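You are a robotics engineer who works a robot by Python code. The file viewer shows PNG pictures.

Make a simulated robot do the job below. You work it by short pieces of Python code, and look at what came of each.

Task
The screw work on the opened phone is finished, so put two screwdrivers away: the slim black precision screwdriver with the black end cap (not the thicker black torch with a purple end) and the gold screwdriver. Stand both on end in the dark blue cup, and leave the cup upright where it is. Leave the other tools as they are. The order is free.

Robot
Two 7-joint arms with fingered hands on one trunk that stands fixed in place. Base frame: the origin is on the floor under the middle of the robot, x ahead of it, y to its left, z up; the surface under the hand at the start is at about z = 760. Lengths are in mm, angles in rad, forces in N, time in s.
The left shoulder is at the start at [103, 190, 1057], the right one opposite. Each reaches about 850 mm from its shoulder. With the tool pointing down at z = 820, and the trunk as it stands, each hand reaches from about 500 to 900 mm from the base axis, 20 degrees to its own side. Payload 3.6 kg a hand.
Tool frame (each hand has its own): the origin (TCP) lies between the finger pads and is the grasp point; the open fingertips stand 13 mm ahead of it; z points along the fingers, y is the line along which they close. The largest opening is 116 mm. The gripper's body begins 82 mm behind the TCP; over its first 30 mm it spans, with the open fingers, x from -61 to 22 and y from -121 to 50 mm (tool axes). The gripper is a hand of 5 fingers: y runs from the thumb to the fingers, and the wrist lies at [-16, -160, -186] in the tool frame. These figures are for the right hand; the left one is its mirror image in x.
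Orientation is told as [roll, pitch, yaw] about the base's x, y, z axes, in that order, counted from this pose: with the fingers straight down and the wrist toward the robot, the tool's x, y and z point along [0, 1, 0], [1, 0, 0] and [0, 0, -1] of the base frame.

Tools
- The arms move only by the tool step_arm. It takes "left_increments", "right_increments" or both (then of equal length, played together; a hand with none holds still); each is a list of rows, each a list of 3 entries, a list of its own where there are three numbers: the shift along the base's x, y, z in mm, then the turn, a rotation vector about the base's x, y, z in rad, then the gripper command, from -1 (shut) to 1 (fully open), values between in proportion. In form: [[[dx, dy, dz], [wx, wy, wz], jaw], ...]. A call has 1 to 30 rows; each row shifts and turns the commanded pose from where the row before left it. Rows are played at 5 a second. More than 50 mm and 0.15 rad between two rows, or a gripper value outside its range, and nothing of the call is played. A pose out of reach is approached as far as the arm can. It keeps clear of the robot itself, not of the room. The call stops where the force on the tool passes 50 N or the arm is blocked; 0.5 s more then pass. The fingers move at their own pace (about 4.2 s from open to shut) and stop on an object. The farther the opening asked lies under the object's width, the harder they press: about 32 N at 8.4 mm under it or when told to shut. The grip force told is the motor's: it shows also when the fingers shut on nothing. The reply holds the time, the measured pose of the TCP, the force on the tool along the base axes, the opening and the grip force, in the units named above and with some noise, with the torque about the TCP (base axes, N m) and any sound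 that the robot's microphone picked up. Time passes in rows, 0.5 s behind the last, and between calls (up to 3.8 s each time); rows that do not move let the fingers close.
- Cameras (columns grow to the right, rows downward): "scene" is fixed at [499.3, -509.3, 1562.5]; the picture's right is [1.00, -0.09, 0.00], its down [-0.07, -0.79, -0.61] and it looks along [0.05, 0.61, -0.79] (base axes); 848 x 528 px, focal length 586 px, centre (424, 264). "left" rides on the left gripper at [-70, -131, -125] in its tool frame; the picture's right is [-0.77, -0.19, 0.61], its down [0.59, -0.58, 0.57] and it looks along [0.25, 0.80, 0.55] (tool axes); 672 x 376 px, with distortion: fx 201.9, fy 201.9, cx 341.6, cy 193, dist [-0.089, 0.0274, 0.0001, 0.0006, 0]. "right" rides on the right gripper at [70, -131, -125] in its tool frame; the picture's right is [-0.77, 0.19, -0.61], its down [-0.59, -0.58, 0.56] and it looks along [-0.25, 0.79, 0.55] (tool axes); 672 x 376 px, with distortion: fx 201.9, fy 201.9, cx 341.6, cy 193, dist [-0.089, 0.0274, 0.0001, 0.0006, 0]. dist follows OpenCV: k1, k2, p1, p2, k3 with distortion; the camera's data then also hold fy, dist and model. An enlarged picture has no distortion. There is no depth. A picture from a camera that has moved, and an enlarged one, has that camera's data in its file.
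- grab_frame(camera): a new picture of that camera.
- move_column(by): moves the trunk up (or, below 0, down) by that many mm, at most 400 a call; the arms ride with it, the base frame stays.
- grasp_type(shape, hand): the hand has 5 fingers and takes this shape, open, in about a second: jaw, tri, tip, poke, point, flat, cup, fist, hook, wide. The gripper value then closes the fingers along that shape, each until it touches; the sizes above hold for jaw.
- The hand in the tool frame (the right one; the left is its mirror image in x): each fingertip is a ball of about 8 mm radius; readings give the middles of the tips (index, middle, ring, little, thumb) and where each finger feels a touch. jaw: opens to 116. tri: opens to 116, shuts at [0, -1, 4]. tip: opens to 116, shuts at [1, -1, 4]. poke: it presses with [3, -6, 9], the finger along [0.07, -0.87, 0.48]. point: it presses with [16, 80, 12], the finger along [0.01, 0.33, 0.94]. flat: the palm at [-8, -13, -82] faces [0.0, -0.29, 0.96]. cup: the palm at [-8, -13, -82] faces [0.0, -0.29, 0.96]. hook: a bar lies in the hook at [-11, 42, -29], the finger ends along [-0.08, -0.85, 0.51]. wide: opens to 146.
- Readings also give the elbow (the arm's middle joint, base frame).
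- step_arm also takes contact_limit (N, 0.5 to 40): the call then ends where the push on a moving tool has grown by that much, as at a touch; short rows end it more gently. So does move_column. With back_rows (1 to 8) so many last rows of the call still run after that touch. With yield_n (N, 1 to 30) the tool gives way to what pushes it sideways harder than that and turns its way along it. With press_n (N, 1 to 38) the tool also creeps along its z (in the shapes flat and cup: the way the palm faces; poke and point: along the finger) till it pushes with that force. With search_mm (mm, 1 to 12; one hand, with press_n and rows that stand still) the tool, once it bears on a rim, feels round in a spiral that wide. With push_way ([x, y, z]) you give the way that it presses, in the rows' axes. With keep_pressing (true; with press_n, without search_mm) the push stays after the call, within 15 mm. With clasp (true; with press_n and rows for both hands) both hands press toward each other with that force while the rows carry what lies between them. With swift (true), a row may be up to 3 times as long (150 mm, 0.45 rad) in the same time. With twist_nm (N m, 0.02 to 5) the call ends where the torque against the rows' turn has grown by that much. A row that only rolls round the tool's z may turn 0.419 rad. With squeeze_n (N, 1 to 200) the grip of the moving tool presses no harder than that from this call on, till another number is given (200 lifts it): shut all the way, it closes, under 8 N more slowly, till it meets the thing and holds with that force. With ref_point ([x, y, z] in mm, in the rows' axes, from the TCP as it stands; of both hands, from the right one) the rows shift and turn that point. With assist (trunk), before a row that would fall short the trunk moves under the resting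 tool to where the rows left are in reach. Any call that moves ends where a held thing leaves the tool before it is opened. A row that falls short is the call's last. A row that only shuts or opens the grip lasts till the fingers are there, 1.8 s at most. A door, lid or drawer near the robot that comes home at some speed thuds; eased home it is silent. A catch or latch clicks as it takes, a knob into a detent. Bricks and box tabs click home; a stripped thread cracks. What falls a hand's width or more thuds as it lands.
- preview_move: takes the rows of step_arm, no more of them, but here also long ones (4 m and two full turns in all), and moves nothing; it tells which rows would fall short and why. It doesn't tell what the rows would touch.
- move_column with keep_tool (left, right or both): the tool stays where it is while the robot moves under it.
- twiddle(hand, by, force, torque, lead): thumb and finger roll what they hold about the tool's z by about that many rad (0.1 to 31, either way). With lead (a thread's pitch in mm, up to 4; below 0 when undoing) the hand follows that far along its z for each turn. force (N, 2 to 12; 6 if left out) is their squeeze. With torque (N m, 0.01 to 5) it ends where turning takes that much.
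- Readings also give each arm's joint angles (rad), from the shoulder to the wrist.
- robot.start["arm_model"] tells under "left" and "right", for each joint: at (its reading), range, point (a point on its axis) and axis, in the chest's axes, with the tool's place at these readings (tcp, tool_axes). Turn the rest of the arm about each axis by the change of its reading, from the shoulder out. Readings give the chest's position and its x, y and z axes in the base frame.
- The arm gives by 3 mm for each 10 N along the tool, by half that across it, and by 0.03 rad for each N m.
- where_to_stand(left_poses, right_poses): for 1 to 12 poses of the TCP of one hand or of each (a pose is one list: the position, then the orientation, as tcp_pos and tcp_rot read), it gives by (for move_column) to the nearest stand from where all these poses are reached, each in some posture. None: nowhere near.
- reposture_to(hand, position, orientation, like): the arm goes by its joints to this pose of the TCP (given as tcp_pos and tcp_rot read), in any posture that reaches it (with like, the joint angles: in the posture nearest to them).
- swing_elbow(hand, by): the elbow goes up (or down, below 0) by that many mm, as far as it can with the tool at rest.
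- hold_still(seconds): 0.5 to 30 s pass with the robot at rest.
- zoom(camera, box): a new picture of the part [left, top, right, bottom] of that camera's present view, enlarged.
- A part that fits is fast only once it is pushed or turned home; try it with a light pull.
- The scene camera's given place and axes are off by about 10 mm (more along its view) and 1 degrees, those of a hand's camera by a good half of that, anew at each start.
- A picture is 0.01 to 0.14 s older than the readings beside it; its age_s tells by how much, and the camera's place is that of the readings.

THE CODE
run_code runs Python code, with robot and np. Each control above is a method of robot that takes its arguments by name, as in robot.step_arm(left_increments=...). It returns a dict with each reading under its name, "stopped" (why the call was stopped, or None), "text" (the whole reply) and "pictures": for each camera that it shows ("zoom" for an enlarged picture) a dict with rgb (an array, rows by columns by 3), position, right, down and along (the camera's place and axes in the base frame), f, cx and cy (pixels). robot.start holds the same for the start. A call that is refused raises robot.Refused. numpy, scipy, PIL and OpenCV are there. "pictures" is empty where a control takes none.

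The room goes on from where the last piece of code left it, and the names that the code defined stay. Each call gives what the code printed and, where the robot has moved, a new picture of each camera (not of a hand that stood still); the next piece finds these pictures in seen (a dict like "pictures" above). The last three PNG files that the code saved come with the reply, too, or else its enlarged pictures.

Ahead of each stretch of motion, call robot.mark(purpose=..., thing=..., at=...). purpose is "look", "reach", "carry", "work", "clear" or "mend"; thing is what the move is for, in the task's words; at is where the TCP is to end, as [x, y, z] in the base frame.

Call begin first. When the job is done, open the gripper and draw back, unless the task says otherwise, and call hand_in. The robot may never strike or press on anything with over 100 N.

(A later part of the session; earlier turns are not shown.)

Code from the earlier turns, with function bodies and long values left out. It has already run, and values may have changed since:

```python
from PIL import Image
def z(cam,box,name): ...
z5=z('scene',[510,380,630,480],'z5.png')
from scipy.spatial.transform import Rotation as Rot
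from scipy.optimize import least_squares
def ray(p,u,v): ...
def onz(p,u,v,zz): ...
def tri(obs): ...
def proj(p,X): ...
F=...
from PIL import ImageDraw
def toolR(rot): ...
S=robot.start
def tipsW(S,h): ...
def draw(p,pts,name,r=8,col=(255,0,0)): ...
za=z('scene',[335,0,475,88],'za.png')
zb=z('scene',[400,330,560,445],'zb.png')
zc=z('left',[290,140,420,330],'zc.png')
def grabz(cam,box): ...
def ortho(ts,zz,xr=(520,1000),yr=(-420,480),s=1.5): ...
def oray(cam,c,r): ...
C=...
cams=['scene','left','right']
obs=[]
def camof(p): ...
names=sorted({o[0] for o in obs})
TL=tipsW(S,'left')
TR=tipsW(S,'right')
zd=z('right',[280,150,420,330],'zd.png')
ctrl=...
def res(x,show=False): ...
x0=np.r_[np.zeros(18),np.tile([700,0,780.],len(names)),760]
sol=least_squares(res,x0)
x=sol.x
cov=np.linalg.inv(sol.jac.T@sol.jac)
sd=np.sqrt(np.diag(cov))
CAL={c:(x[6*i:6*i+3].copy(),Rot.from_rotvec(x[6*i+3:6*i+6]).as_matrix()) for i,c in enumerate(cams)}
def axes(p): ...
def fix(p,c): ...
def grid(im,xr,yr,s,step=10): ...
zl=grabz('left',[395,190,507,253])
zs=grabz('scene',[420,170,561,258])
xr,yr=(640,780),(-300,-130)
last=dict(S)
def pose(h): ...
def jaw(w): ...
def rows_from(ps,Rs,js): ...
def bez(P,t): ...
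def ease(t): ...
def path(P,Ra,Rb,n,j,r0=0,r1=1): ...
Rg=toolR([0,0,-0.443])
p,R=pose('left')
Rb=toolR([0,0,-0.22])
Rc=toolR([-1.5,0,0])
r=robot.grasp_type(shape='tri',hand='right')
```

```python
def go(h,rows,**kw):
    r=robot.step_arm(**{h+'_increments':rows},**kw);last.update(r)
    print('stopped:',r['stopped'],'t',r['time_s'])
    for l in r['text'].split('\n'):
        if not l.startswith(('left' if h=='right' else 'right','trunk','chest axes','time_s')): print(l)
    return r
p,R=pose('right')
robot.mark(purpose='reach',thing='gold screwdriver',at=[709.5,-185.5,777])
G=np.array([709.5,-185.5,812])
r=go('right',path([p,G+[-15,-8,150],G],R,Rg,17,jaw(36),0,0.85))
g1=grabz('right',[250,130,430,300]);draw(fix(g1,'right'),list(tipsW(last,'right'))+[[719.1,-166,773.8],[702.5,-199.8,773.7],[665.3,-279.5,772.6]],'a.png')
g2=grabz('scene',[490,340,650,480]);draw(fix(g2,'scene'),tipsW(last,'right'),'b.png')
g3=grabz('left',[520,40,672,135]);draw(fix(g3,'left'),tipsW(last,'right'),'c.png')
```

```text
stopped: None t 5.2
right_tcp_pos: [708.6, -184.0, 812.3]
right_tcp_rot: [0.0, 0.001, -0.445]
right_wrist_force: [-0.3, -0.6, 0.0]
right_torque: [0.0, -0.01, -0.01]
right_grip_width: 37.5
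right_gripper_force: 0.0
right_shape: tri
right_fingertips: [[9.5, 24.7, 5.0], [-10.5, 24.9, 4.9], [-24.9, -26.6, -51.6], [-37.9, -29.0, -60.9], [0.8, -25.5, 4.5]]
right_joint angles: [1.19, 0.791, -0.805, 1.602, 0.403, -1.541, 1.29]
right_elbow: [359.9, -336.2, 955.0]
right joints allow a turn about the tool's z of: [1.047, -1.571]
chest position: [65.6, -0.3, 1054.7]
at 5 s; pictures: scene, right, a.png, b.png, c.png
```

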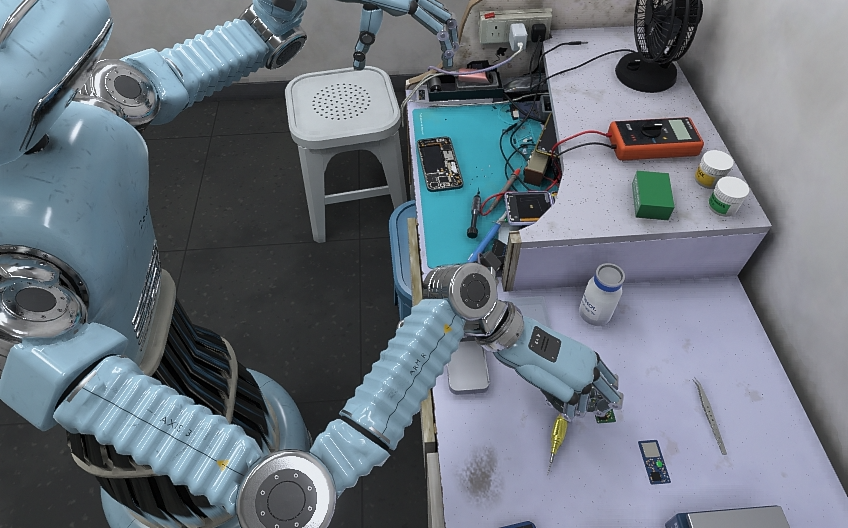

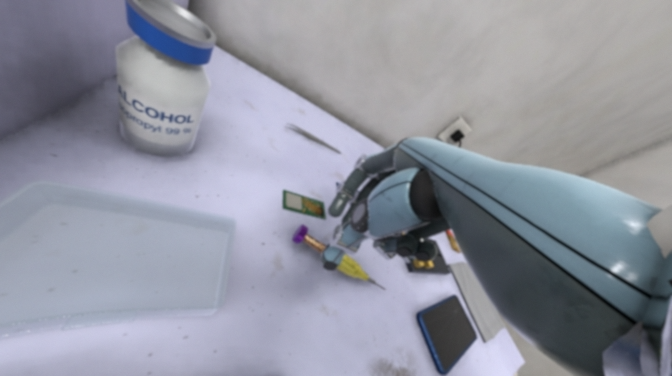

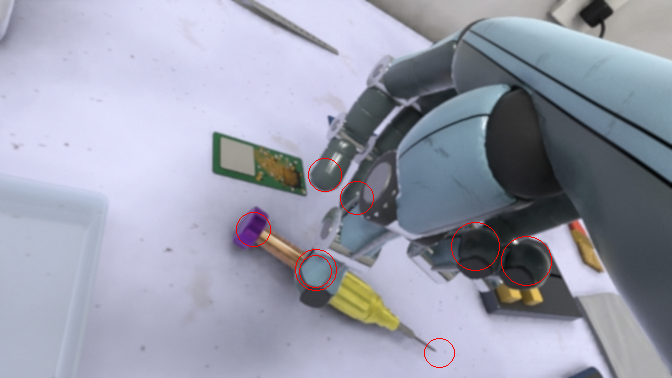

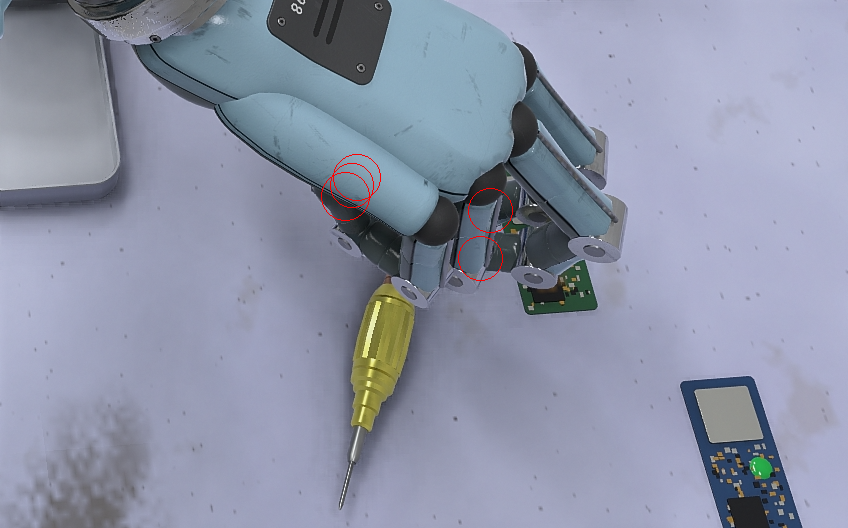

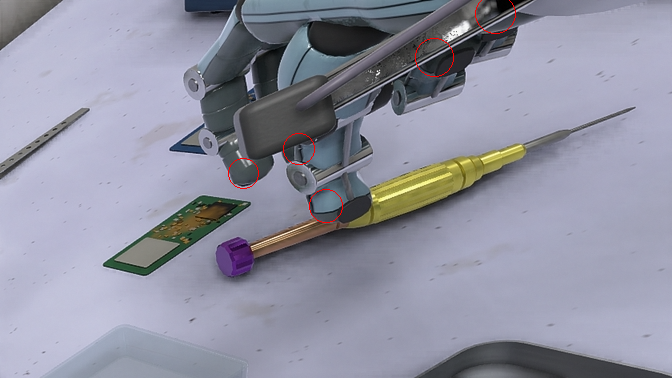

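```python
# general BA: obs = (name or point, cam, picture, world dir, sigma)
OB=[(k,c,S['pictures'][c],d,s) for k,c,d,s in obs+ctrl if not(isinstance(k,str) and k=='greentip' and c=='right')]
def add(k,c,p,u,v,s): OB.append((k,c,p,ray(p,u,v)[1],s))
T1=tipsW(last,'right')
for k,u,v in (('gcap',251,228),('gtip',437,351),('shield',238,157),('pcb1',211,172),('pcb2',214,132),('pcb3',303,158),('pcb4',307,195),('twz',338,51)): add(k,'right',g1,u,v,0.003)
add(T1[0],'right',g1,325,174,0.005);add(T1[2],'right',g1,476,247,0.008);add(T1[3],'right',g1,526,262,0.008)
add(TR[0],'right',zd,325,78,0.006);add(TR[1],'right',zd,348,96,0.006)
add(T1[0],'left',g3,245,169,0.002);add(T1[4],'left',g3,327,202,0.003)
def ba():
    global CAL,PT,names
    names=sorted({o[0] for o in OB if isinstance(o[0],str)})
    Ts=[axes(o[2])@np.linalg.inv(axes(S['pictures'][o[1]])) for o in OB];Ti=[np.linalg.inv(T) for T in Ts]
    def res(x,show=False):
        cp={c:(x[6*i:6*i+3],Rot.from_rotvec(x[6*i+3:6*i+6]).as_matrix()) for i,c in enumerate(cams)}
        P={n:x[18+3*i:21+3*i] for i,n in enumerate(names)};r=[]
        for (k,c,p,d,s),T,T_ in zip(OB,Ts,Ti):
            X=P[k] if isinstance(k,str) else k
            e=X-p['position']-T@cp[c][0];e=e/np.linalg.norm(e);r+=list((e-T@cp[c][1]@T_@d)/s)
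            if show and np.linalg.norm(r[-3:])>2: print(k,c,np.linalg.norm(r[-3:]))
        for i,c in enumerate(cams):
            sp,sr=(8,0.012) if c=='scene' else (4,0.007)
            r+=list(x[6*i:6*i+3]/sp)+list(x[6*i+3:6*i+6]/sr)
        zt=x[-1]
        for n,h,s in (('stain',0,1),('pcbTR',1.5,1),('pcb1',1.5,1),('pcb4',1.5,1),('twz',2,1.5),('mat',2,1.5),('txt',2,1.5),('s1',3,1.5),('s2',3,1.5)): r.append((P[n][2]-zt-h)/s)
        r.append((zt-ZT[0])/ZT[1]);return np.array(r)
    sol=least_squares(res,np.r_[np.zeros(18),np.tile([760,-100,780.],len(names)),760]);x=sol.x;res(x,True)
    sd=np.sqrt(np.diag(np.linalg.inv(sol.jac.T@sol.jac)))
    CAL={c:(x[6*i:6*i+3].copy(),Rot.from_rotvec(x[6*i+3:6*i+6]).as_matrix()) for i,c in enumerate(cams)}
    PT={n:x[18+3*i:21+3*i] for i,n in enumerate(names)}
    print(sol.cost,x[:18].reshape(3,6),'table',x[-1],sd[-1])
ZT=(760,8);ba()
for k in ('gcap','gneck','gtip','bcap','btip','cup','mat','pcb1','pcb4','postFR'): print(k,PT[k])
g4=grabz('left',[560,55,620,95]);draw(fix(g4,'left'),T1,'a.png')
g5=grabz('right',[290,190,400,280]);draw(fix(g5,'right'),T1,'b.png')
```

```text
[ 572.886 -267.738 1034.824] right 2.0912383803935684
25.035002158307876 [[-8.35  -9.355  6.412 -0.002  0.01   0.016]
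 [ 2.337  2.421 -2.069  0.01   0.005  0.009]
 [ 4.849 -3.007 -3.999 -0.008 -0.004 -0.006]] table 761.6480891389621 1.3740632688613534
gcap [ 720.578 -165.308  772.031]
gneck [ 704.194 -199.118  771.609]
gtip [ 667.201 -279.152  770.384]
bcap [617.755 150.265 774.645]
btip [644.578 264.923 769.937]
cup [577.825 -11.424 847.01 ]
mat [533.053  84.26  764.35 ]
pcb1 [ 754.299 -150.161  762.631]
pcb4 [ 754.177 -209.153  763.118]
postFR [655.504  27.566 890.065]
at 5 s; pictures: a.png, b.png
```

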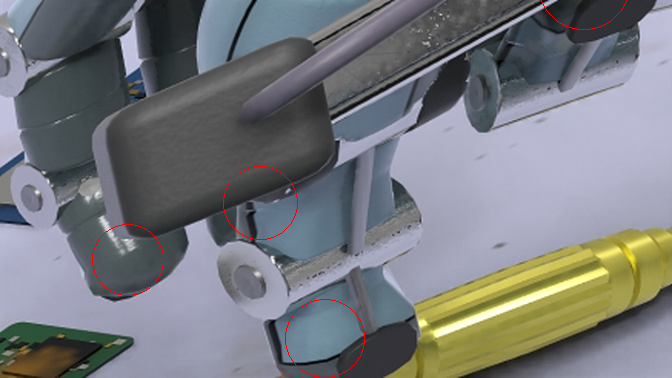

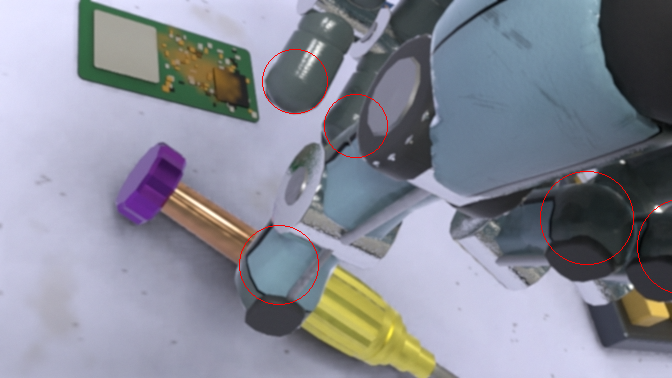

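```python
p,R=pose('right');G=np.array([711.5,-184.6,775.6])
robot.mark(purpose='reach',thing='gold screwdriver',at=list(G))
r=go('right',path([p,G+[0,0,18],G],R,toolR([0,0,-0.441]),8,jaw(26)),contact_limit=4)
g5=grabz('right',[290,190,400,280]);draw(fix(g5,'right'),tipsW(last,'right'),'b.png')
g4=grabz('left',[545,70,625,120]);draw(fix(g4,'left'),tipsW(last,'right'),'a.png')
```

```text
stopped: None t 7.2
right_tcp_pos: [711.3, -185.3, 774.4]
right_tcp_rot: [0.0, 0.001, -0.445]
right_wrist_force: [-0.3, -0.1, -0.3]
right_torque: [0.01, 0.0, -0.01]
right_grip_width: 26.9
right_gripper_force: 0.2
right_shape: tri
right_fingertips: [[9.2, 20.9, 5.1], [-8.8, 20.4, 5.0], [-24.9, -27.0, -51.1], [-37.9, -29.0, -60.9], [0.4, -22.6, 4.1]]
right_joint angles: [1.138, 0.764, -0.826, 1.555, 0.351, -1.468, 1.309]
right_elbow: [353.3, -333.3, 938.7]
right joints allow a turn about the tool's z of: [0.873, -0.873]
chest position: [65.7, -0.4, 1054.7]
at 7 s; pictures: scene, right, b.png, a.png
```

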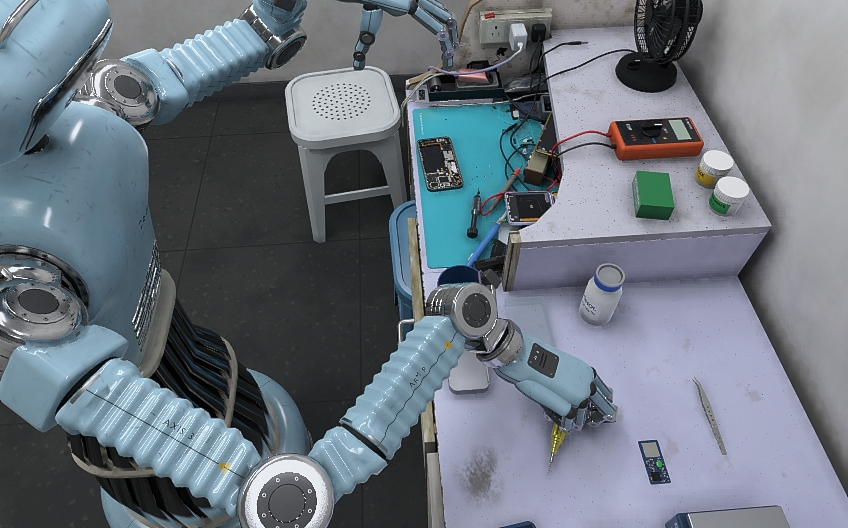

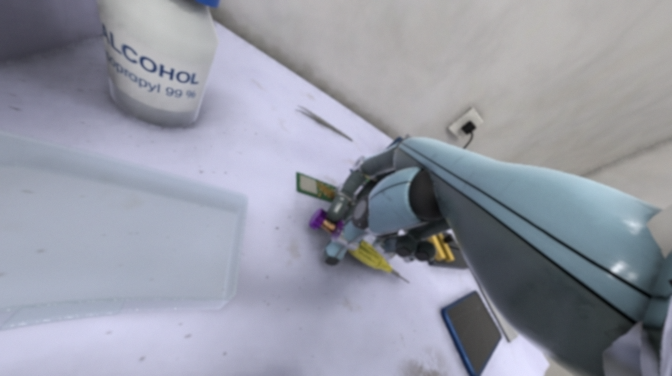

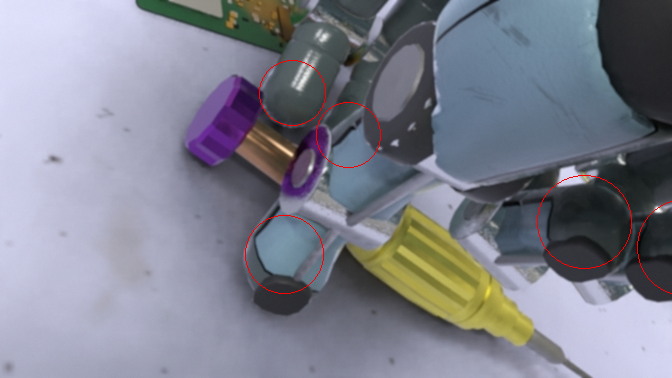

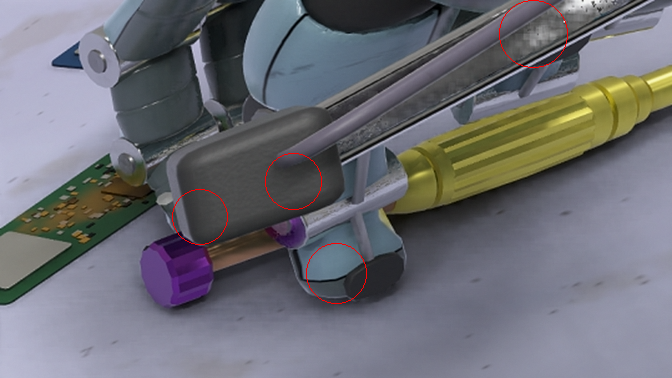

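```python
robot.mark(purpose='reach',thing='gold screwdriver',at=list(pose('right')[0]))
r=go('right',[[[0,0,0],[0,0,0],-1]]*2,squeeze_n=16)
print(r['text'])
g5=grabz('right',[290,190,420,295]);draw(fix(g5,'right'),tipsW(last,'right'),'b.png')
g4=grabz('left',[545,70,625,120]);draw(fix(g4,'left'),tipsW(last,'right'),'a.png')
```

```text
stopped: None t 9.1
right_tcp_pos: [711.9, -186.2, 775.0]
right_tcp_rot: [0.0, 0.001, -0.445]
right_wrist_force: [-0.4, 0.6, -0.6]
right_mean force: [-0.1, -0.26, 0.21]
right_torque: [0.03, -0.02, -0.04]
right_grip_width: 6.5
right_gripper_force: 16.3
right_shape: tri
right_fingertips: [[9.3, 7.2, 4.5], [-9.9, 8.0, 4.4], [-25.0, -27.3, -60.4], [-36.8, -29.1, -67.7], [0.0, -13.1, 2.7]]
right_touch: [[9.1, 1.3, 3.5], [-10.3, 3.4, 3.9], -, -, [-0.1, -6.5, 3.7]]
right_joint angles: [1.138, 0.763, -0.826, 1.553, 0.351, -1.468, 1.309]
right_elbow: [353.5, -335.2, 937.6]
right joints allow a turn about the tool's z of: [0.873, -0.873]
chest position: [65.8, -0.3, 1054.7]
time_s: 9.1
left_tcp_pos: [514.1, 260.8, 1055.4]
left_tcp_rot: [0.001, -0.001, 0.0]
left_wrist_force: [0.0, -0.4, -0.2]
left_mean force: [0.13, -0.05, -0.01]
left_torque: [0.0, -0.01, -0.03]
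left_grip_width: 115.9
left_gripper_force: 0.1
left_shape: jaw
left_fingertips: [[-9.0, 65.8, 4.8], [10.3, 66.3, 5.0], [27.9, 65.7, 0.1], [43.6, 65.9, -20.3], [-0.6, -67.3, 3.8]]
left_joint angles: [1.045, 1.129, 0.169, 2.204, 1.131, -2.005, 0.731]
left_elbow: [291.3, 438.1, 1008.9]
right_tcp_pos: [711.9, -186.2, 775.0]
right_tcp_rot: [0.0, 0.001, -0.445]
right_wrist_force: [-0.4, 0.6, -0.6]
right_mean force: [-0.1, -0.26, 0.21]
right_torque: [0.03, -0.02, -0.04]
right_grip_width: 6.5
right_gripper_force: 16.3
right_shape: tri
right_fingertips: [[9.3, 7.2, 4.5], [-9.9, 8.0, 4.4], [-25.0, -27.3, -60.4], [-36.8, -29.1, -67.7], [0.0, -13.1, 2.7]]
right_touch: [[9.1, 1.3, 3.5], [-10.3, 3.4, 3.9], -, -, [-0.1, -6.5, 3.7]]
right_joint angles: [1.138, 0.763, -0.826, 1.553, 0.351, -1.468, 1.309]
right_elbow: [353.5, -335.2, 937.6]
right joints allow a turn about the tool's z of: [0.873, -0.873]
trunk travel left (down, up): [-248.0, 514.0]
chest position: [65.8, -0.3, 1054.7]
chest axes: [[0.9763, 0.0, -0.2166], [0.0, 1.0, -0.0001], [0.2166, 0.0001, 0.9763]]
at 9 s; pictures: scene, right, b.png, a.png
```

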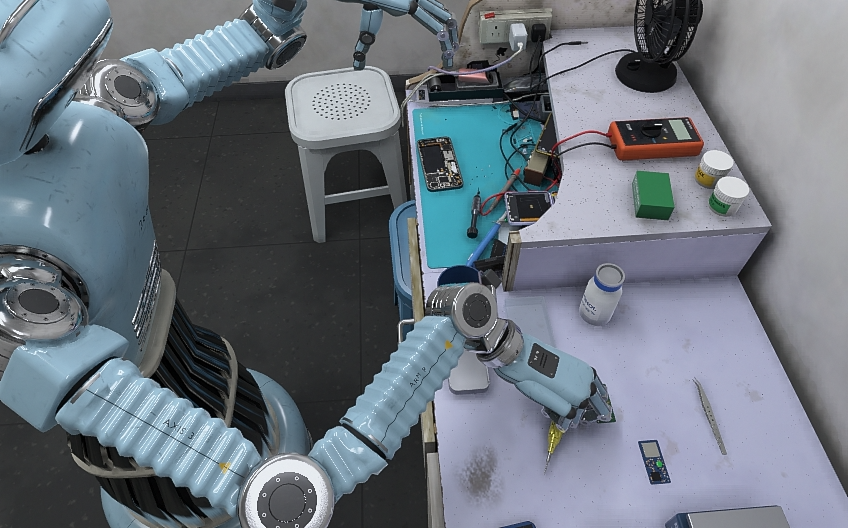

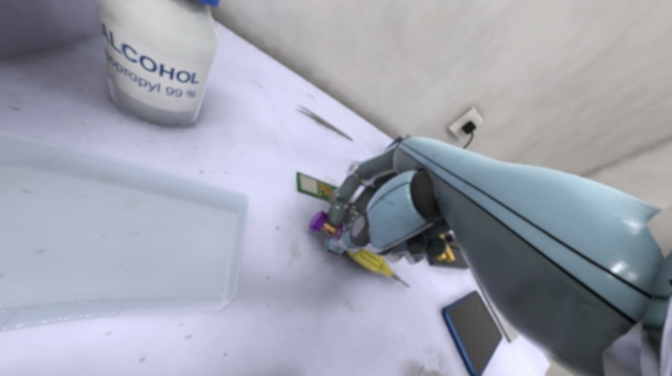

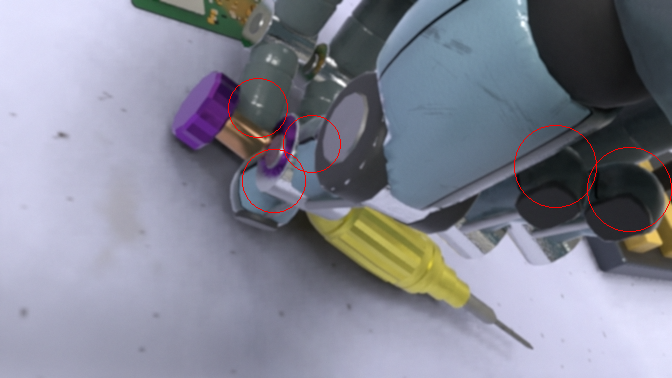

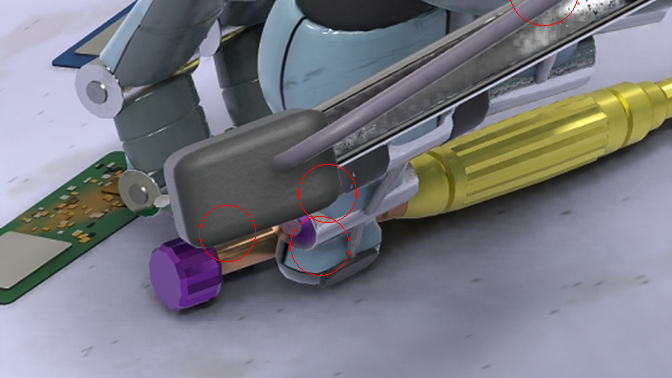

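```python
CUP=np.array([578.,-11.5])
def leanR(az,b): return Rot.from_rotvec(b*np.array([-np.sin(az),np.cos(az),0])).as_matrix()
Rc=leanR(-0.2,np.radians(14))@toolR([np.pi/2,0,-0.5])
p,R=pose('right');H=np.array([CUP[0]+14,CUP[1]-5,966])
rows=path([p,p+[0,0,130],H+[25,-45,25],H],R,Rc,24,-1,0.12,0.95)
def sim(h,rows,pts):
    p,R=pose(h)
    for i,(d,w,j) in enumerate(rows):
        p=p+d;R=Rot.from_rotvec(w).as_matrix()@R
        print(i,np.round(p),*[np.round(p+R@np.array(q,float)) for q in pts],round(np.linalg.norm(d)),round(np.linalg.norm(w),3))
sim('right',rows,[[-104,-3,4],[70,-131,-125],[-16,-160,-186]])
pv=robot.preview_move(right_increments=rows+[[[0,0,-95],[0,0,0],-1]]);print(pv['text'])
if pv['text'].startswith('every row'):
    robot.mark(purpose='carry',thing='gold screwdriver',at=[H[0],H[1],875])
    r=go('right',rows)
    h1=grabz('scene',[410,220,560,360]);draw(fix(h1,'scene'),tipsW(last,'right'),'a.png')
    h2=grabz('left',[500,40,672,215]);draw(fix(h2,'left'),tipsW(last,'right'),'b.png')
    h3=grabz('right',[290,190,520,360]);draw(fix(h3,'right'),tipsW(last,'right'),'c.png')
```

```text
0 [ 712. -186.  784.] [ 664. -279.  780.] [624. -66. 909.] [ 561. -132.  970.] 9 0.0
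1 [ 711. -185.  795.] [ 664. -278.  791.] [623. -66. 920.] [ 560. -131.  981.] 11 0.0
2 [ 710. -184.  807.] [ 662. -276.  802.] [622. -65. 932.] [ 559. -130.  993.] 12 0.005
3 [ 708. -181.  820.] [ 660. -273.  811.] [619. -67. 949.] [ 554. -134. 1006.] 14 0.045
4 [ 705. -177.  834.] [ 657. -268.  819.] [614. -69. 967.] [ 548. -139. 1019.] 15 0.055
5 [ 702. -172.  848.] [ 652. -262.  827.] [609. -71. 985.] [ 541. -143. 1032.] 16 0.064
6 [ 697. -166.  863.] [ 647. -253.  835.] [ 602.  -73. 1004.] [ 532. -148. 1044.] 17 0.072
7 [ 691. -159.  877.] [ 642. -243.  841.] [ 593.  -75. 1023.] [ 522. -151. 1055.] 17 0.079
8 [ 685. -150.  891.] [ 635. -230.  848.] [ 583.  -77. 1040.] [ 510. -154. 1064.] 18 0.084
9 [ 677. -140.  905.] [ 628. -216.  853.] [ 573.  -78. 1056.] [ 497. -156. 1071.] 18 0.089
10 [ 670. -129.  917.] [ 621. -200.  858.] [ 561.  -79. 1070.] [ 484. -157. 1076.] 18 0.092
11 [ 661. -118.  929.] [ 614. -183.  862.] [ 548.  -79. 1081.] [ 470. -156. 1079.] 18 0.094
12 [ 653. -107.  939.] [ 607. -164.  865.] [ 535.  -80. 1091.] [ 457. -155. 1079.] 18 0.095
13 [644. -95. 948.] [ 600. -145.  868.] [ 522.  -80. 1098.] [ 443. -152. 1077.] 17 0.095
14 [636. -83. 955.] [ 594. -125.  869.] [ 509.  -79. 1102.] [ 430. -148. 1072.] 16 0.094
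15 [628. -72. 961.] [ 589. -106.  871.] [ 497.  -79. 1103.] [ 418. -144. 1066.] 15 0.091
16 [621. -62. 965.] [584. -88. 872.] [ 485.  -78. 1103.] [ 407. -139. 1058.] 13 0.088
17 [615. -52. 968.] [579. -71. 872.] [ 475.  -77. 1100.] [ 397. -133. 1048.] 12 0.083
18 [609. -43. 970.] [576. -55. 872.] [ 465.  -76. 1096.] [ 388. -127. 1038.] 11 0.077
19 [604. -36. 970.] [573. -40. 871.] [ 457.  -75. 1091.] [ 381. -121. 1028.] 9 0.07
20 [600. -29. 970.] [571. -28. 870.] [ 450.  -74. 1085.] [ 375. -116. 1018.] 8 0.061
21 [596. -24. 969.] [570. -17. 869.] [ 444.  -73. 1079.] [ 370. -111. 1009.] 6 0.052
22 [594. -20. 968.] [569. -10. 867.] [ 440.  -71. 1075.] [ 367. -107. 1002.] 5 0.034
23 [592. -16. 966.] [567.  -7. 865.] [ 438.  -68. 1073.] [ 365. -103. 1001.] 4 0.0
every row is in reach
right fingertips at the last pose, as now bent (base frame): [[602.0, -17.0, 878.0], [598.0, -16.0, 860.0], [533.0, -55.0, 858.0], [526.0, -61.0, 847.0], [582.0, -7.0, 874.0]]
stopped: stopped in row 10 (right hand): the held thing left the tool; the commanded pose is now the measured one t 11.4
right_tcp_pos: [685.8, -148.8, 894.2]
right_tcp_rot: [0.401, 0.05, -0.495]
right_wrist_force: [0.3, -0.2, 0.4]
right_torque: [0.0, 0.03, -0.03]
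right_grip_width: 0.0
right_gripper_force: 9.5
right_shape: tri
right_fingertips: [[9.9, 3.8, 5.0], [-9.3, 3.9, 4.4], [-26.1, -25.4, -51.8], [-36.7, -29.0, -59.5], [-0.6, -10.8, 3.5]]
right_joint angles: [1.112, 0.859, -0.567, 1.854, 0.52, -1.552, 1.522]
right_elbow: [343.5, -363.4, 956.6]
right joints allow a turn about the tool's z of: [1.396, -0.873]
chest position: [64.3, -0.5, 1055.9]
heard: thud
stopped in row 10 (right hand): the held thing left the tool; the commanded pose is now the measured one
at 12 s; pictures: scene, right, a.png, b.png, c.png
```

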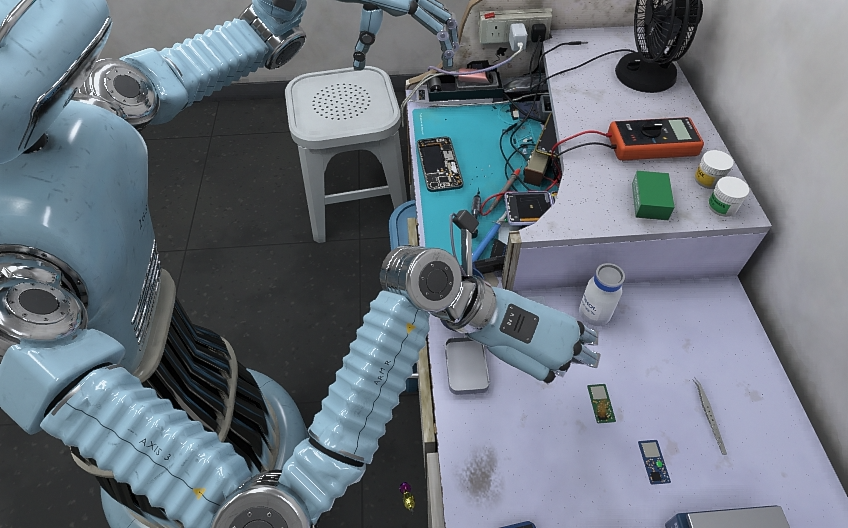

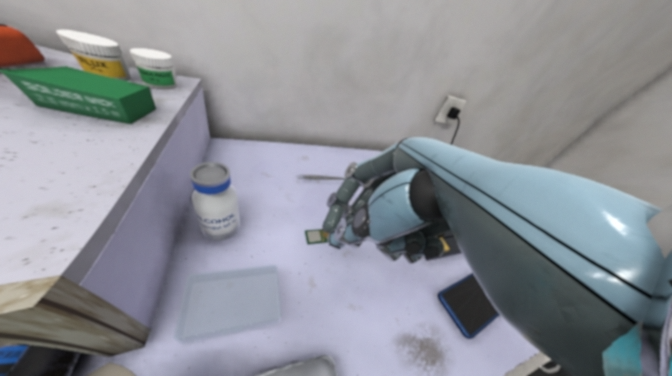

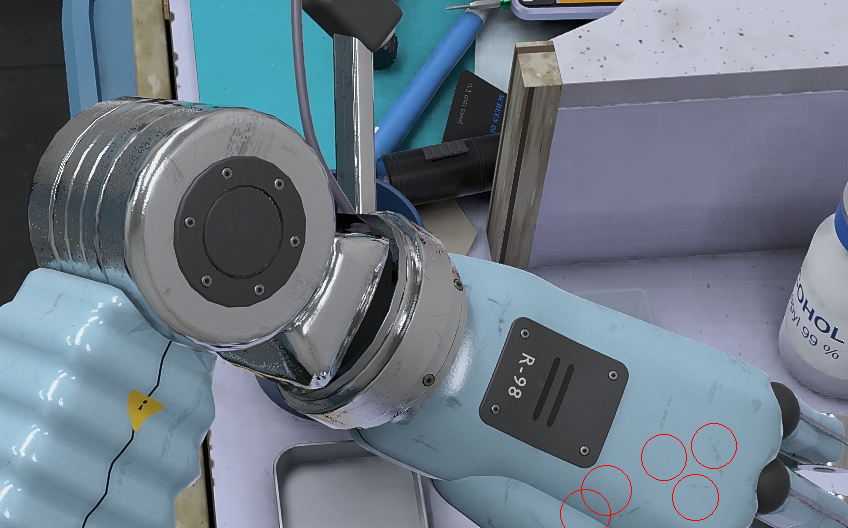

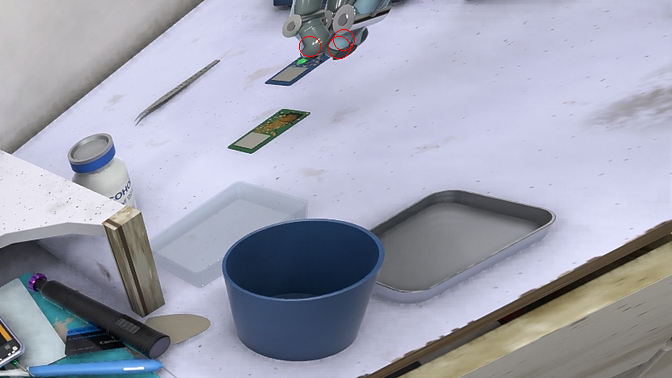

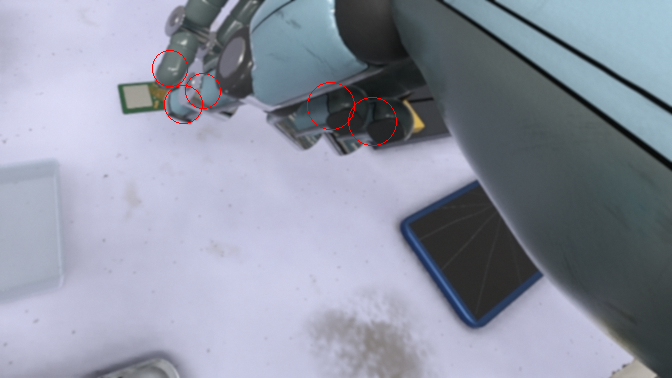

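```python
r=robot.grab_frame(camera='scene');print(r['text']);Image.fromarray(r['pictures']['scene']['rgb']).save('a.png')
k1=z('scene',[320,420,490,528],'b.png')
r=robot.grab_frame(camera='left');Image.fromarray(r['pictures']['left']['rgb']).save('c.png')
sc=fix(S['pictures']['scene'],'scene')
for zz in (10,300,600,700): print(onz(sc,405,488,zz),onz(sc,409,502,zz))
```

```text
taken
[460.13  -53.751  10.   ] [468.453 -89.341  10.   ]
[ 465.863 -140.236  300.   ] [ 472.638 -169.205  300.   ]
[ 471.794 -229.703  600.   ] [ 476.968 -251.823  600.   ]
[ 473.771 -259.525  700.   ] [ 478.411 -279.362  700.   ]
at 14 s; pictures: a.png, b.png, c.png
```

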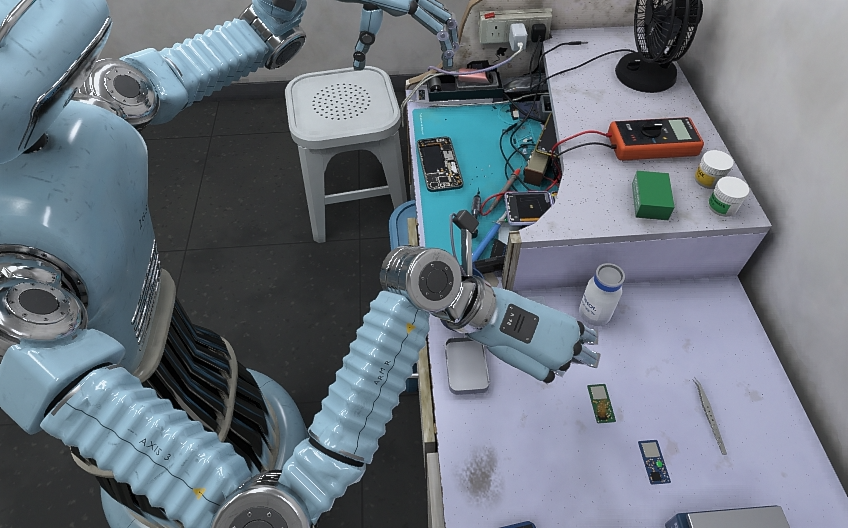

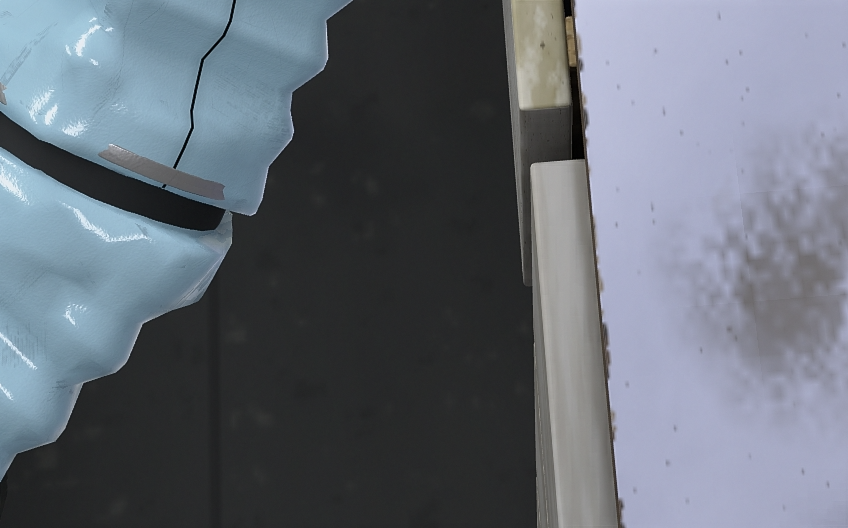

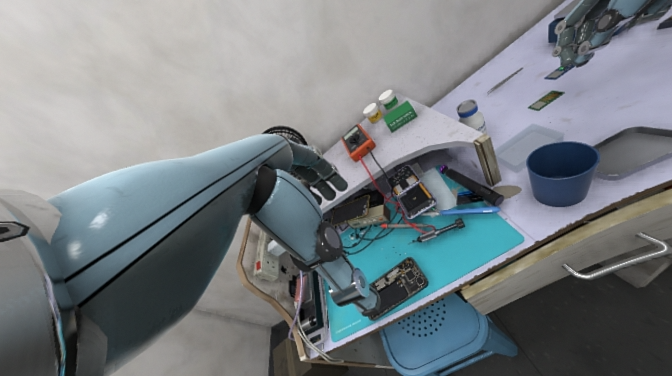

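```python
def bright(p,name,g=0.55): Image.fromarray((255*(p['rgb']/255.)**g).astype(np.uint8)).save(name)
bright(grabz('scene',[0,260,430,528]),'a.png');bright(grabz('left',[440,240,672,376]),'b.png')
print(robot.where_to_stand(right_poses=[[400,-250,15,0,0,0]])['text'])
for xy in ((400,-250),(350,-200),(300,-300),(200,-350),(400,-100)):
    out=[]
    for pit in (0,0.35,0.7):
        for yaw in (0,1.57,-1.57):
            t=robot.where_to_stand(right_poses=[[xy[0],xy[1],18,0,pit,yaw]])
            out.append((pit,yaw,t['text'][:60]))
    print(xy,out)
```

```text
by: None
(400, -250) [(0, 0, 'by: None'), (0, 1.57, 'by: None'), (0, -1.57, 'by: None'), (0.35, 0, 'by: None'), (0.35, 1.57, 'by: None'), (0.35, -1.57, 'by: None'), (0.7, 0, 'by: None'), (0.7, 1.57, 'by: None'), (0.7, -1.57, 'by: None')]
(350, -200) [(0, 0, 'by: None'), (0, 1.57, 'by: None'), (0, -1.57, 'by: None'), (0.35, 0, 'by: None'), (0.35, 1.57, 'by: None'), (0.35, -1.57, 'by: None'), (0.7, 0, 'by: None'), (0.7, 1.57, 'by: None'), (0.7, -1.57, 'by: None')]
(300, -300) [(0, 0, 'by: None'), (0, 1.57, 'by: None'), (0, -1.57, 'by: None'), (0.35, 0, 'by: None'), (0.35, 1.57, 'by: None'), (0.35, -1.57, 'by: None'), (0.7, 0, 'by: None'), (0.7, 1.57, 'by: None'), (0.7, -1.57, 'by: None')]
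(200, -350) [(0, 0, 'by: None'), (0, 1.57, 'by: None'), (0, -1.57, 'by: None'), (0.35, 0, 'by: None'), (0.35, 1.57, 'by: None'), (0.35, -1.57, 'by: None'), (0.7, 0, 'by: None'), (0.7, 1.57, 'by: None'), (0.7, -1.57, 'by: None')]
(400, -100) [(0, 0, 'by: None'), (0, 1.57, 'by: None'), (0, -1.57, 'by: None'), (0.35, 0, 'by: None'), (0.35, 1.57, 'by: None'), (0.35, -1.57, 'by: None'), (0.7, 0, 'by: None'), (0.7, 1.57, 'by: None'), (0.7, -1.57, 'by: None')]
at 14 s; pictures: scene, a.png, b.png
```

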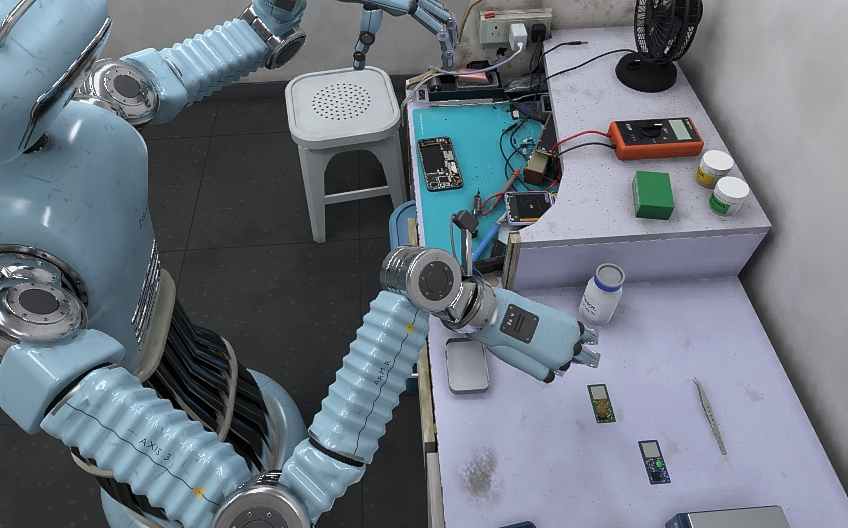

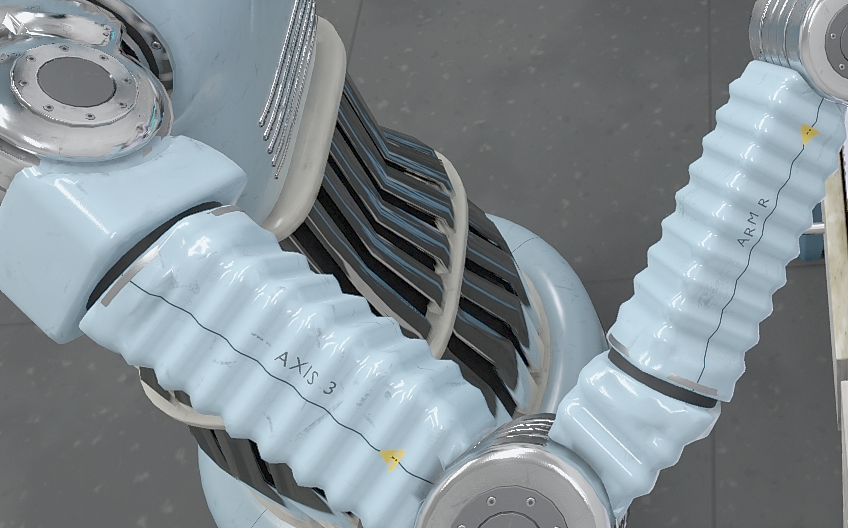

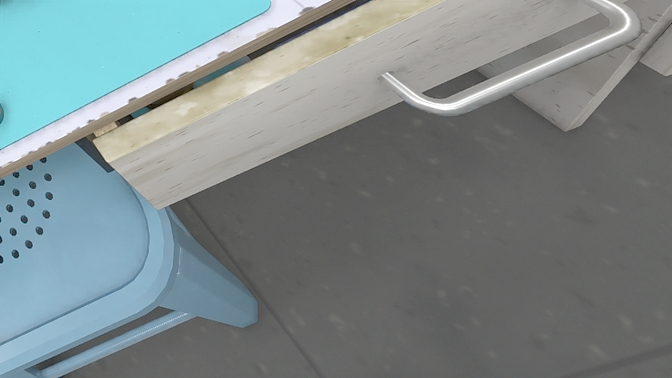

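```python
import time
t0=time.time()
def wts(pos,rot):
    return robot.where_to_stand(right_poses=[list(map(float,pos))+list(map(float,rot))]).get('by')
for xy in ((400,-250),(300,-250),(200,-330)):
    for pit in (0.35,0.75):
        out=[]
        for zz in (400,300,200,150,100,60,30):
            b=wts([*xy,zz],[0,pit,0]);out.append((zz,b))
            if b is None and zz<=200: break
        print(xy,pit,out,round(time.time()-t0))
AM=S['arm_model']
def fk(h,q):
    m=AM[h];R=np.eye(3);t=np.zeros(3);pts=[]
    for i in range(7):
        a=np.array(m['axis'][i]);a=a/np.linalg.norm(a);c=np.array(m['point'][i]);pts.append(R@c+t)
        Ri=Rot.from_rotvec(a*(q[i]-m['at'][i])).as_matrix()
        t=t+R@(c-Ri@c);R=R@Ri
    return R@np.array(m['tcp'])+t,R@np.array(m['tool_axes']).T,np.array(pts)
pp,RR,pts=fk('right',last['right_joint angles']);CA=np.array(last['chest axes']).T
print(CA@pp+last['chest position'],last['right_tcp_pos'])
print(fk('right',[0,0,0,0.035,0,0,0]))
```

```text
(400, -250) 0.35 [(400, 0.0), (300, -100.0), (200, -200.0), (150, -200.0), (100, -200.0), (60, None)] 0
(400, -250) 0.75 [(400, -100.0), (300, -200.0), (200, -200.0), (150, -200.0), (100, -200.0), (60, None)] 1
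(300, -250) 0.35 [(400, 0.0), (300, -100.0), (200, -200.0), (150, -200.0), (100, -200.0), (60, -200.0), (30, None)] 1
(300, -250) 0.75 [(400, 0.0), (300, -100.0), (200, -200.0), (150, -200.0), (100, -200.0), (60, -200.0), (30, None)] 1
(200, -330) 0.35 [(400, 0.0), (300, -100.0), (200, -200.0), (150, -200.0), (100, -200.0), (60, None)] 2
(200, -330) 0.75 [(400, 0.0), (300, -100.0), (200, -200.0), (150, -200.0), (100, -200.0), (60, -200.0), (30, None)] 2
[ 684.673 -150.479  893.117] [685.8, -148.8, 894.2]
(array([   7.138, -176.461, -845.307]), array([[ 0.   ,  0.695, -0.719],
       [ 1.   , -0.   ,  0.   ],
       [-0.   , -0.719, -0.695]]), array([[  19.6  , -124.5  ,    0.1  ],
       [  19.552, -192.603,    0.092],
       [  19.597, -192.56 ,  -93.467],
       [  48.878, -192.644, -311.846],
       [  22.991, -192.652, -404.978],
       [  29.878, -192.673, -600.681],
       [  31.778, -192.638, -655.645]]))
at 14 s; pictures: scene
```

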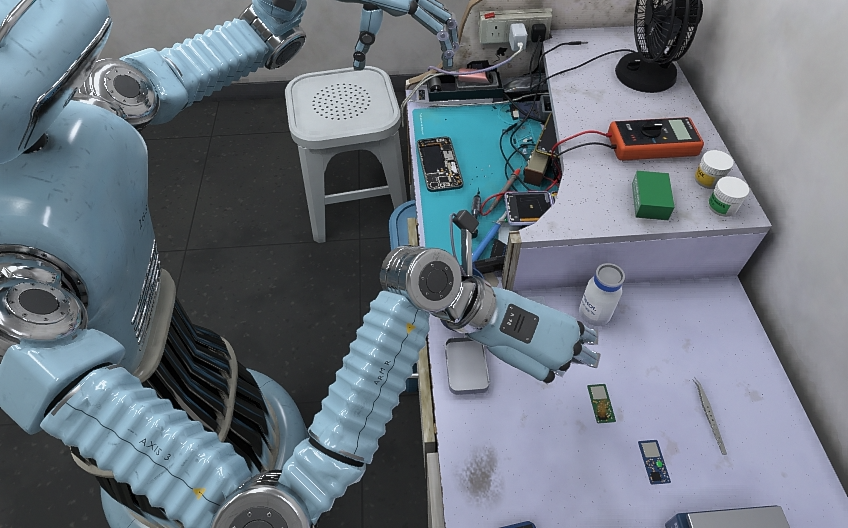

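```python
def lowest(xy,rot,lo=0,hi=300):
    if wts([*xy,hi],rot) is None: return None
    while hi-lo>4:
        m=(lo+hi)/2
        if wts([*xy,m],rot) is None: lo=m
        else: hi=m
    return round(hi)
for yy in (-100,-200,-300,-400):
    print(yy,[(xx,lowest((xx,yy),[0,0.75,0])) for xx in (50,150,250,300,350,400,450)])
p,R=pose('right')
print(robot.preview_move(right_increments=rows_from([p,np.array([400,-330,880.]),np.array([330,-330,600.]),np.array([300,-280,15.])],[R,toolR([0,0.7,0]),toolR([0,0.7,0]),toolR([0,0.6,0])],[0]*4))['text'])
```

```text
-100 [(50, None), (150, None), (250, 56), (300, 49), (350, 61), (400, 80), (450, 105)]
-200 [(50, None), (150, None), (250, 35), (300, 45), (350, 59), (400, 77), (450, 101)]
-300 [(50, 59), (150, 45), (250, 49), (300, 59), (350, 73), (400, 91), (450, 117)]
-400 [(50, 91), (150, 77), (250, 82), (300, 91), (350, 105), (400, 127), (450, 155)]
right hand would fall short: row 3 (row 3: the arm is stretched; short by 237.0 mm and 0.035 rad; the last pose is in reach with the trunk moved by -200.0 mm; with assist the robot looks for a place from which the rows are in reach)
right fingertips at the last pose, as now bent (base frame): [[301.0, -271.0, 8.0], [300.0, -291.0, 9.0], [310.0, -307.0, 77.0], [314.0, -318.0, 84.0], [293.0, -281.0, 16.0]]
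at 14 s; pictures: scene
```

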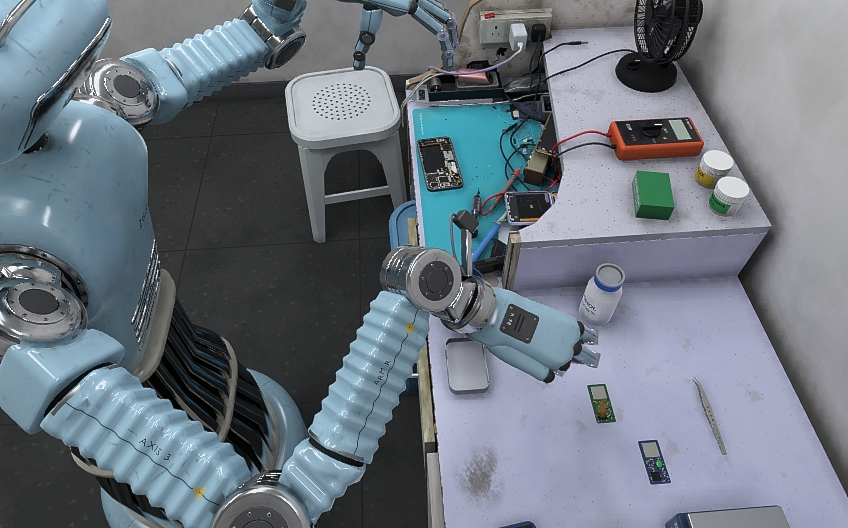

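```python
p,R=pose('right');L=np.array([380,-400,800.])
rows=path([p,[480,-330,900],L],R,toolR([0,0.7,0]),15,jaw(45))
pv=robot.preview_move(right_increments=rows);print(pv['text'])
if pv['text'].startswith('every row'):
    robot.mark(purpose='mend',thing='gold screwdriver',at=list(L))
    r=go('right',rows)
    r=robot.grab_frame(camera='right');f1=r['pictures']['right']
    Image.fromarray((255*(f1['rgb']/255.)**0.6).astype(np.uint8)).resize((1344,752),Image.LANCZOS).save('a.png')
```

```text
every row is in reach
right fingertips at the last pose, as now bent (base frame): [[380.0, -391.0, 793.0], [379.0, -411.0, 794.0], [396.0, -427.0, 861.0], [400.0, -438.0, 868.0], [374.0, -401.0, 801.0]]
stopped: None t 17.0
right_tcp_pos: [379.8, -403.1, 798.1]
right_tcp_rot: [0.004, 0.697, -0.001]
right_wrist_force: [0.5, 0.0, -0.8]
right_torque: [0.01, 0.03, 0.03]
right_grip_width: 44.7
right_gripper_force: 0.0
right_shape: tri
right_fingertips: [[8.3, 30.1, 3.5], [-9.4, 30.3, 3.7], [-25.7, -27.6, -51.2], [-36.7, -29.0, -59.5], [0.3, -30.7, 5.2]]
right_joint angles: [-0.061, 1.487, 0.305, 2.014, 1.461, -1.497, 0.405]
right_elbow: [99.6, -505.0, 1024.1]
right joints allow a turn about the tool's z of: [0.873, -1.396]
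chest position: [63.7, -0.5, 1055.8]
at 17 s; pictures: scene, right, a.png
```

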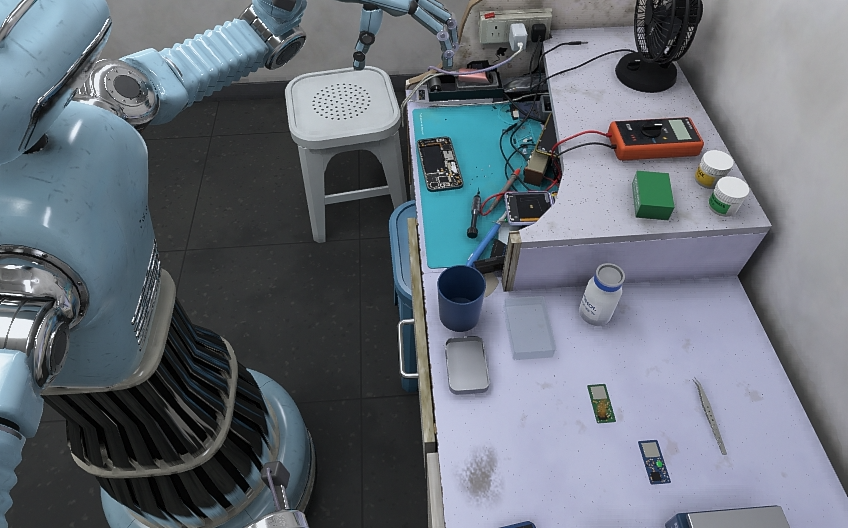

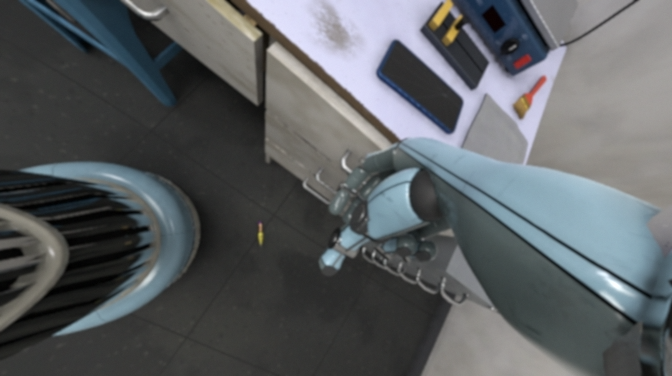

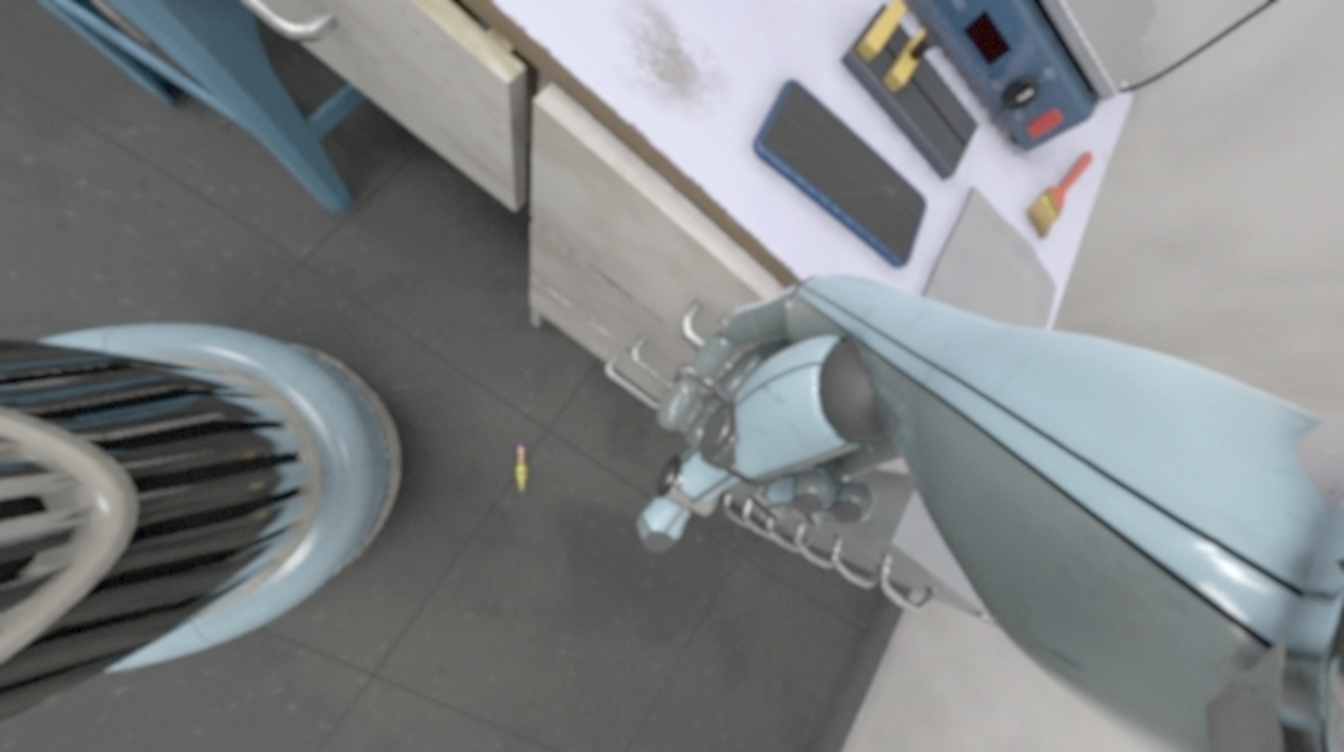

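```python
f2=grabz('right',[205,205,317,268]);bright(f2,'a.png');
f3=grabz('right',[150,120,400,290]);bright(f3,'b.png')
xr,yr=(0,560),(-650,-50)
o=ortho([fix(f3,'right'),fix(f2,'right')],10,xr,yr,1.5)
grid((255*(o/255.)**0.55).astype(np.uint8),xr,yr,1.5,50).save('c.png')
```

```text
at 17 s; pictures: a.png, b.png, c.png
```

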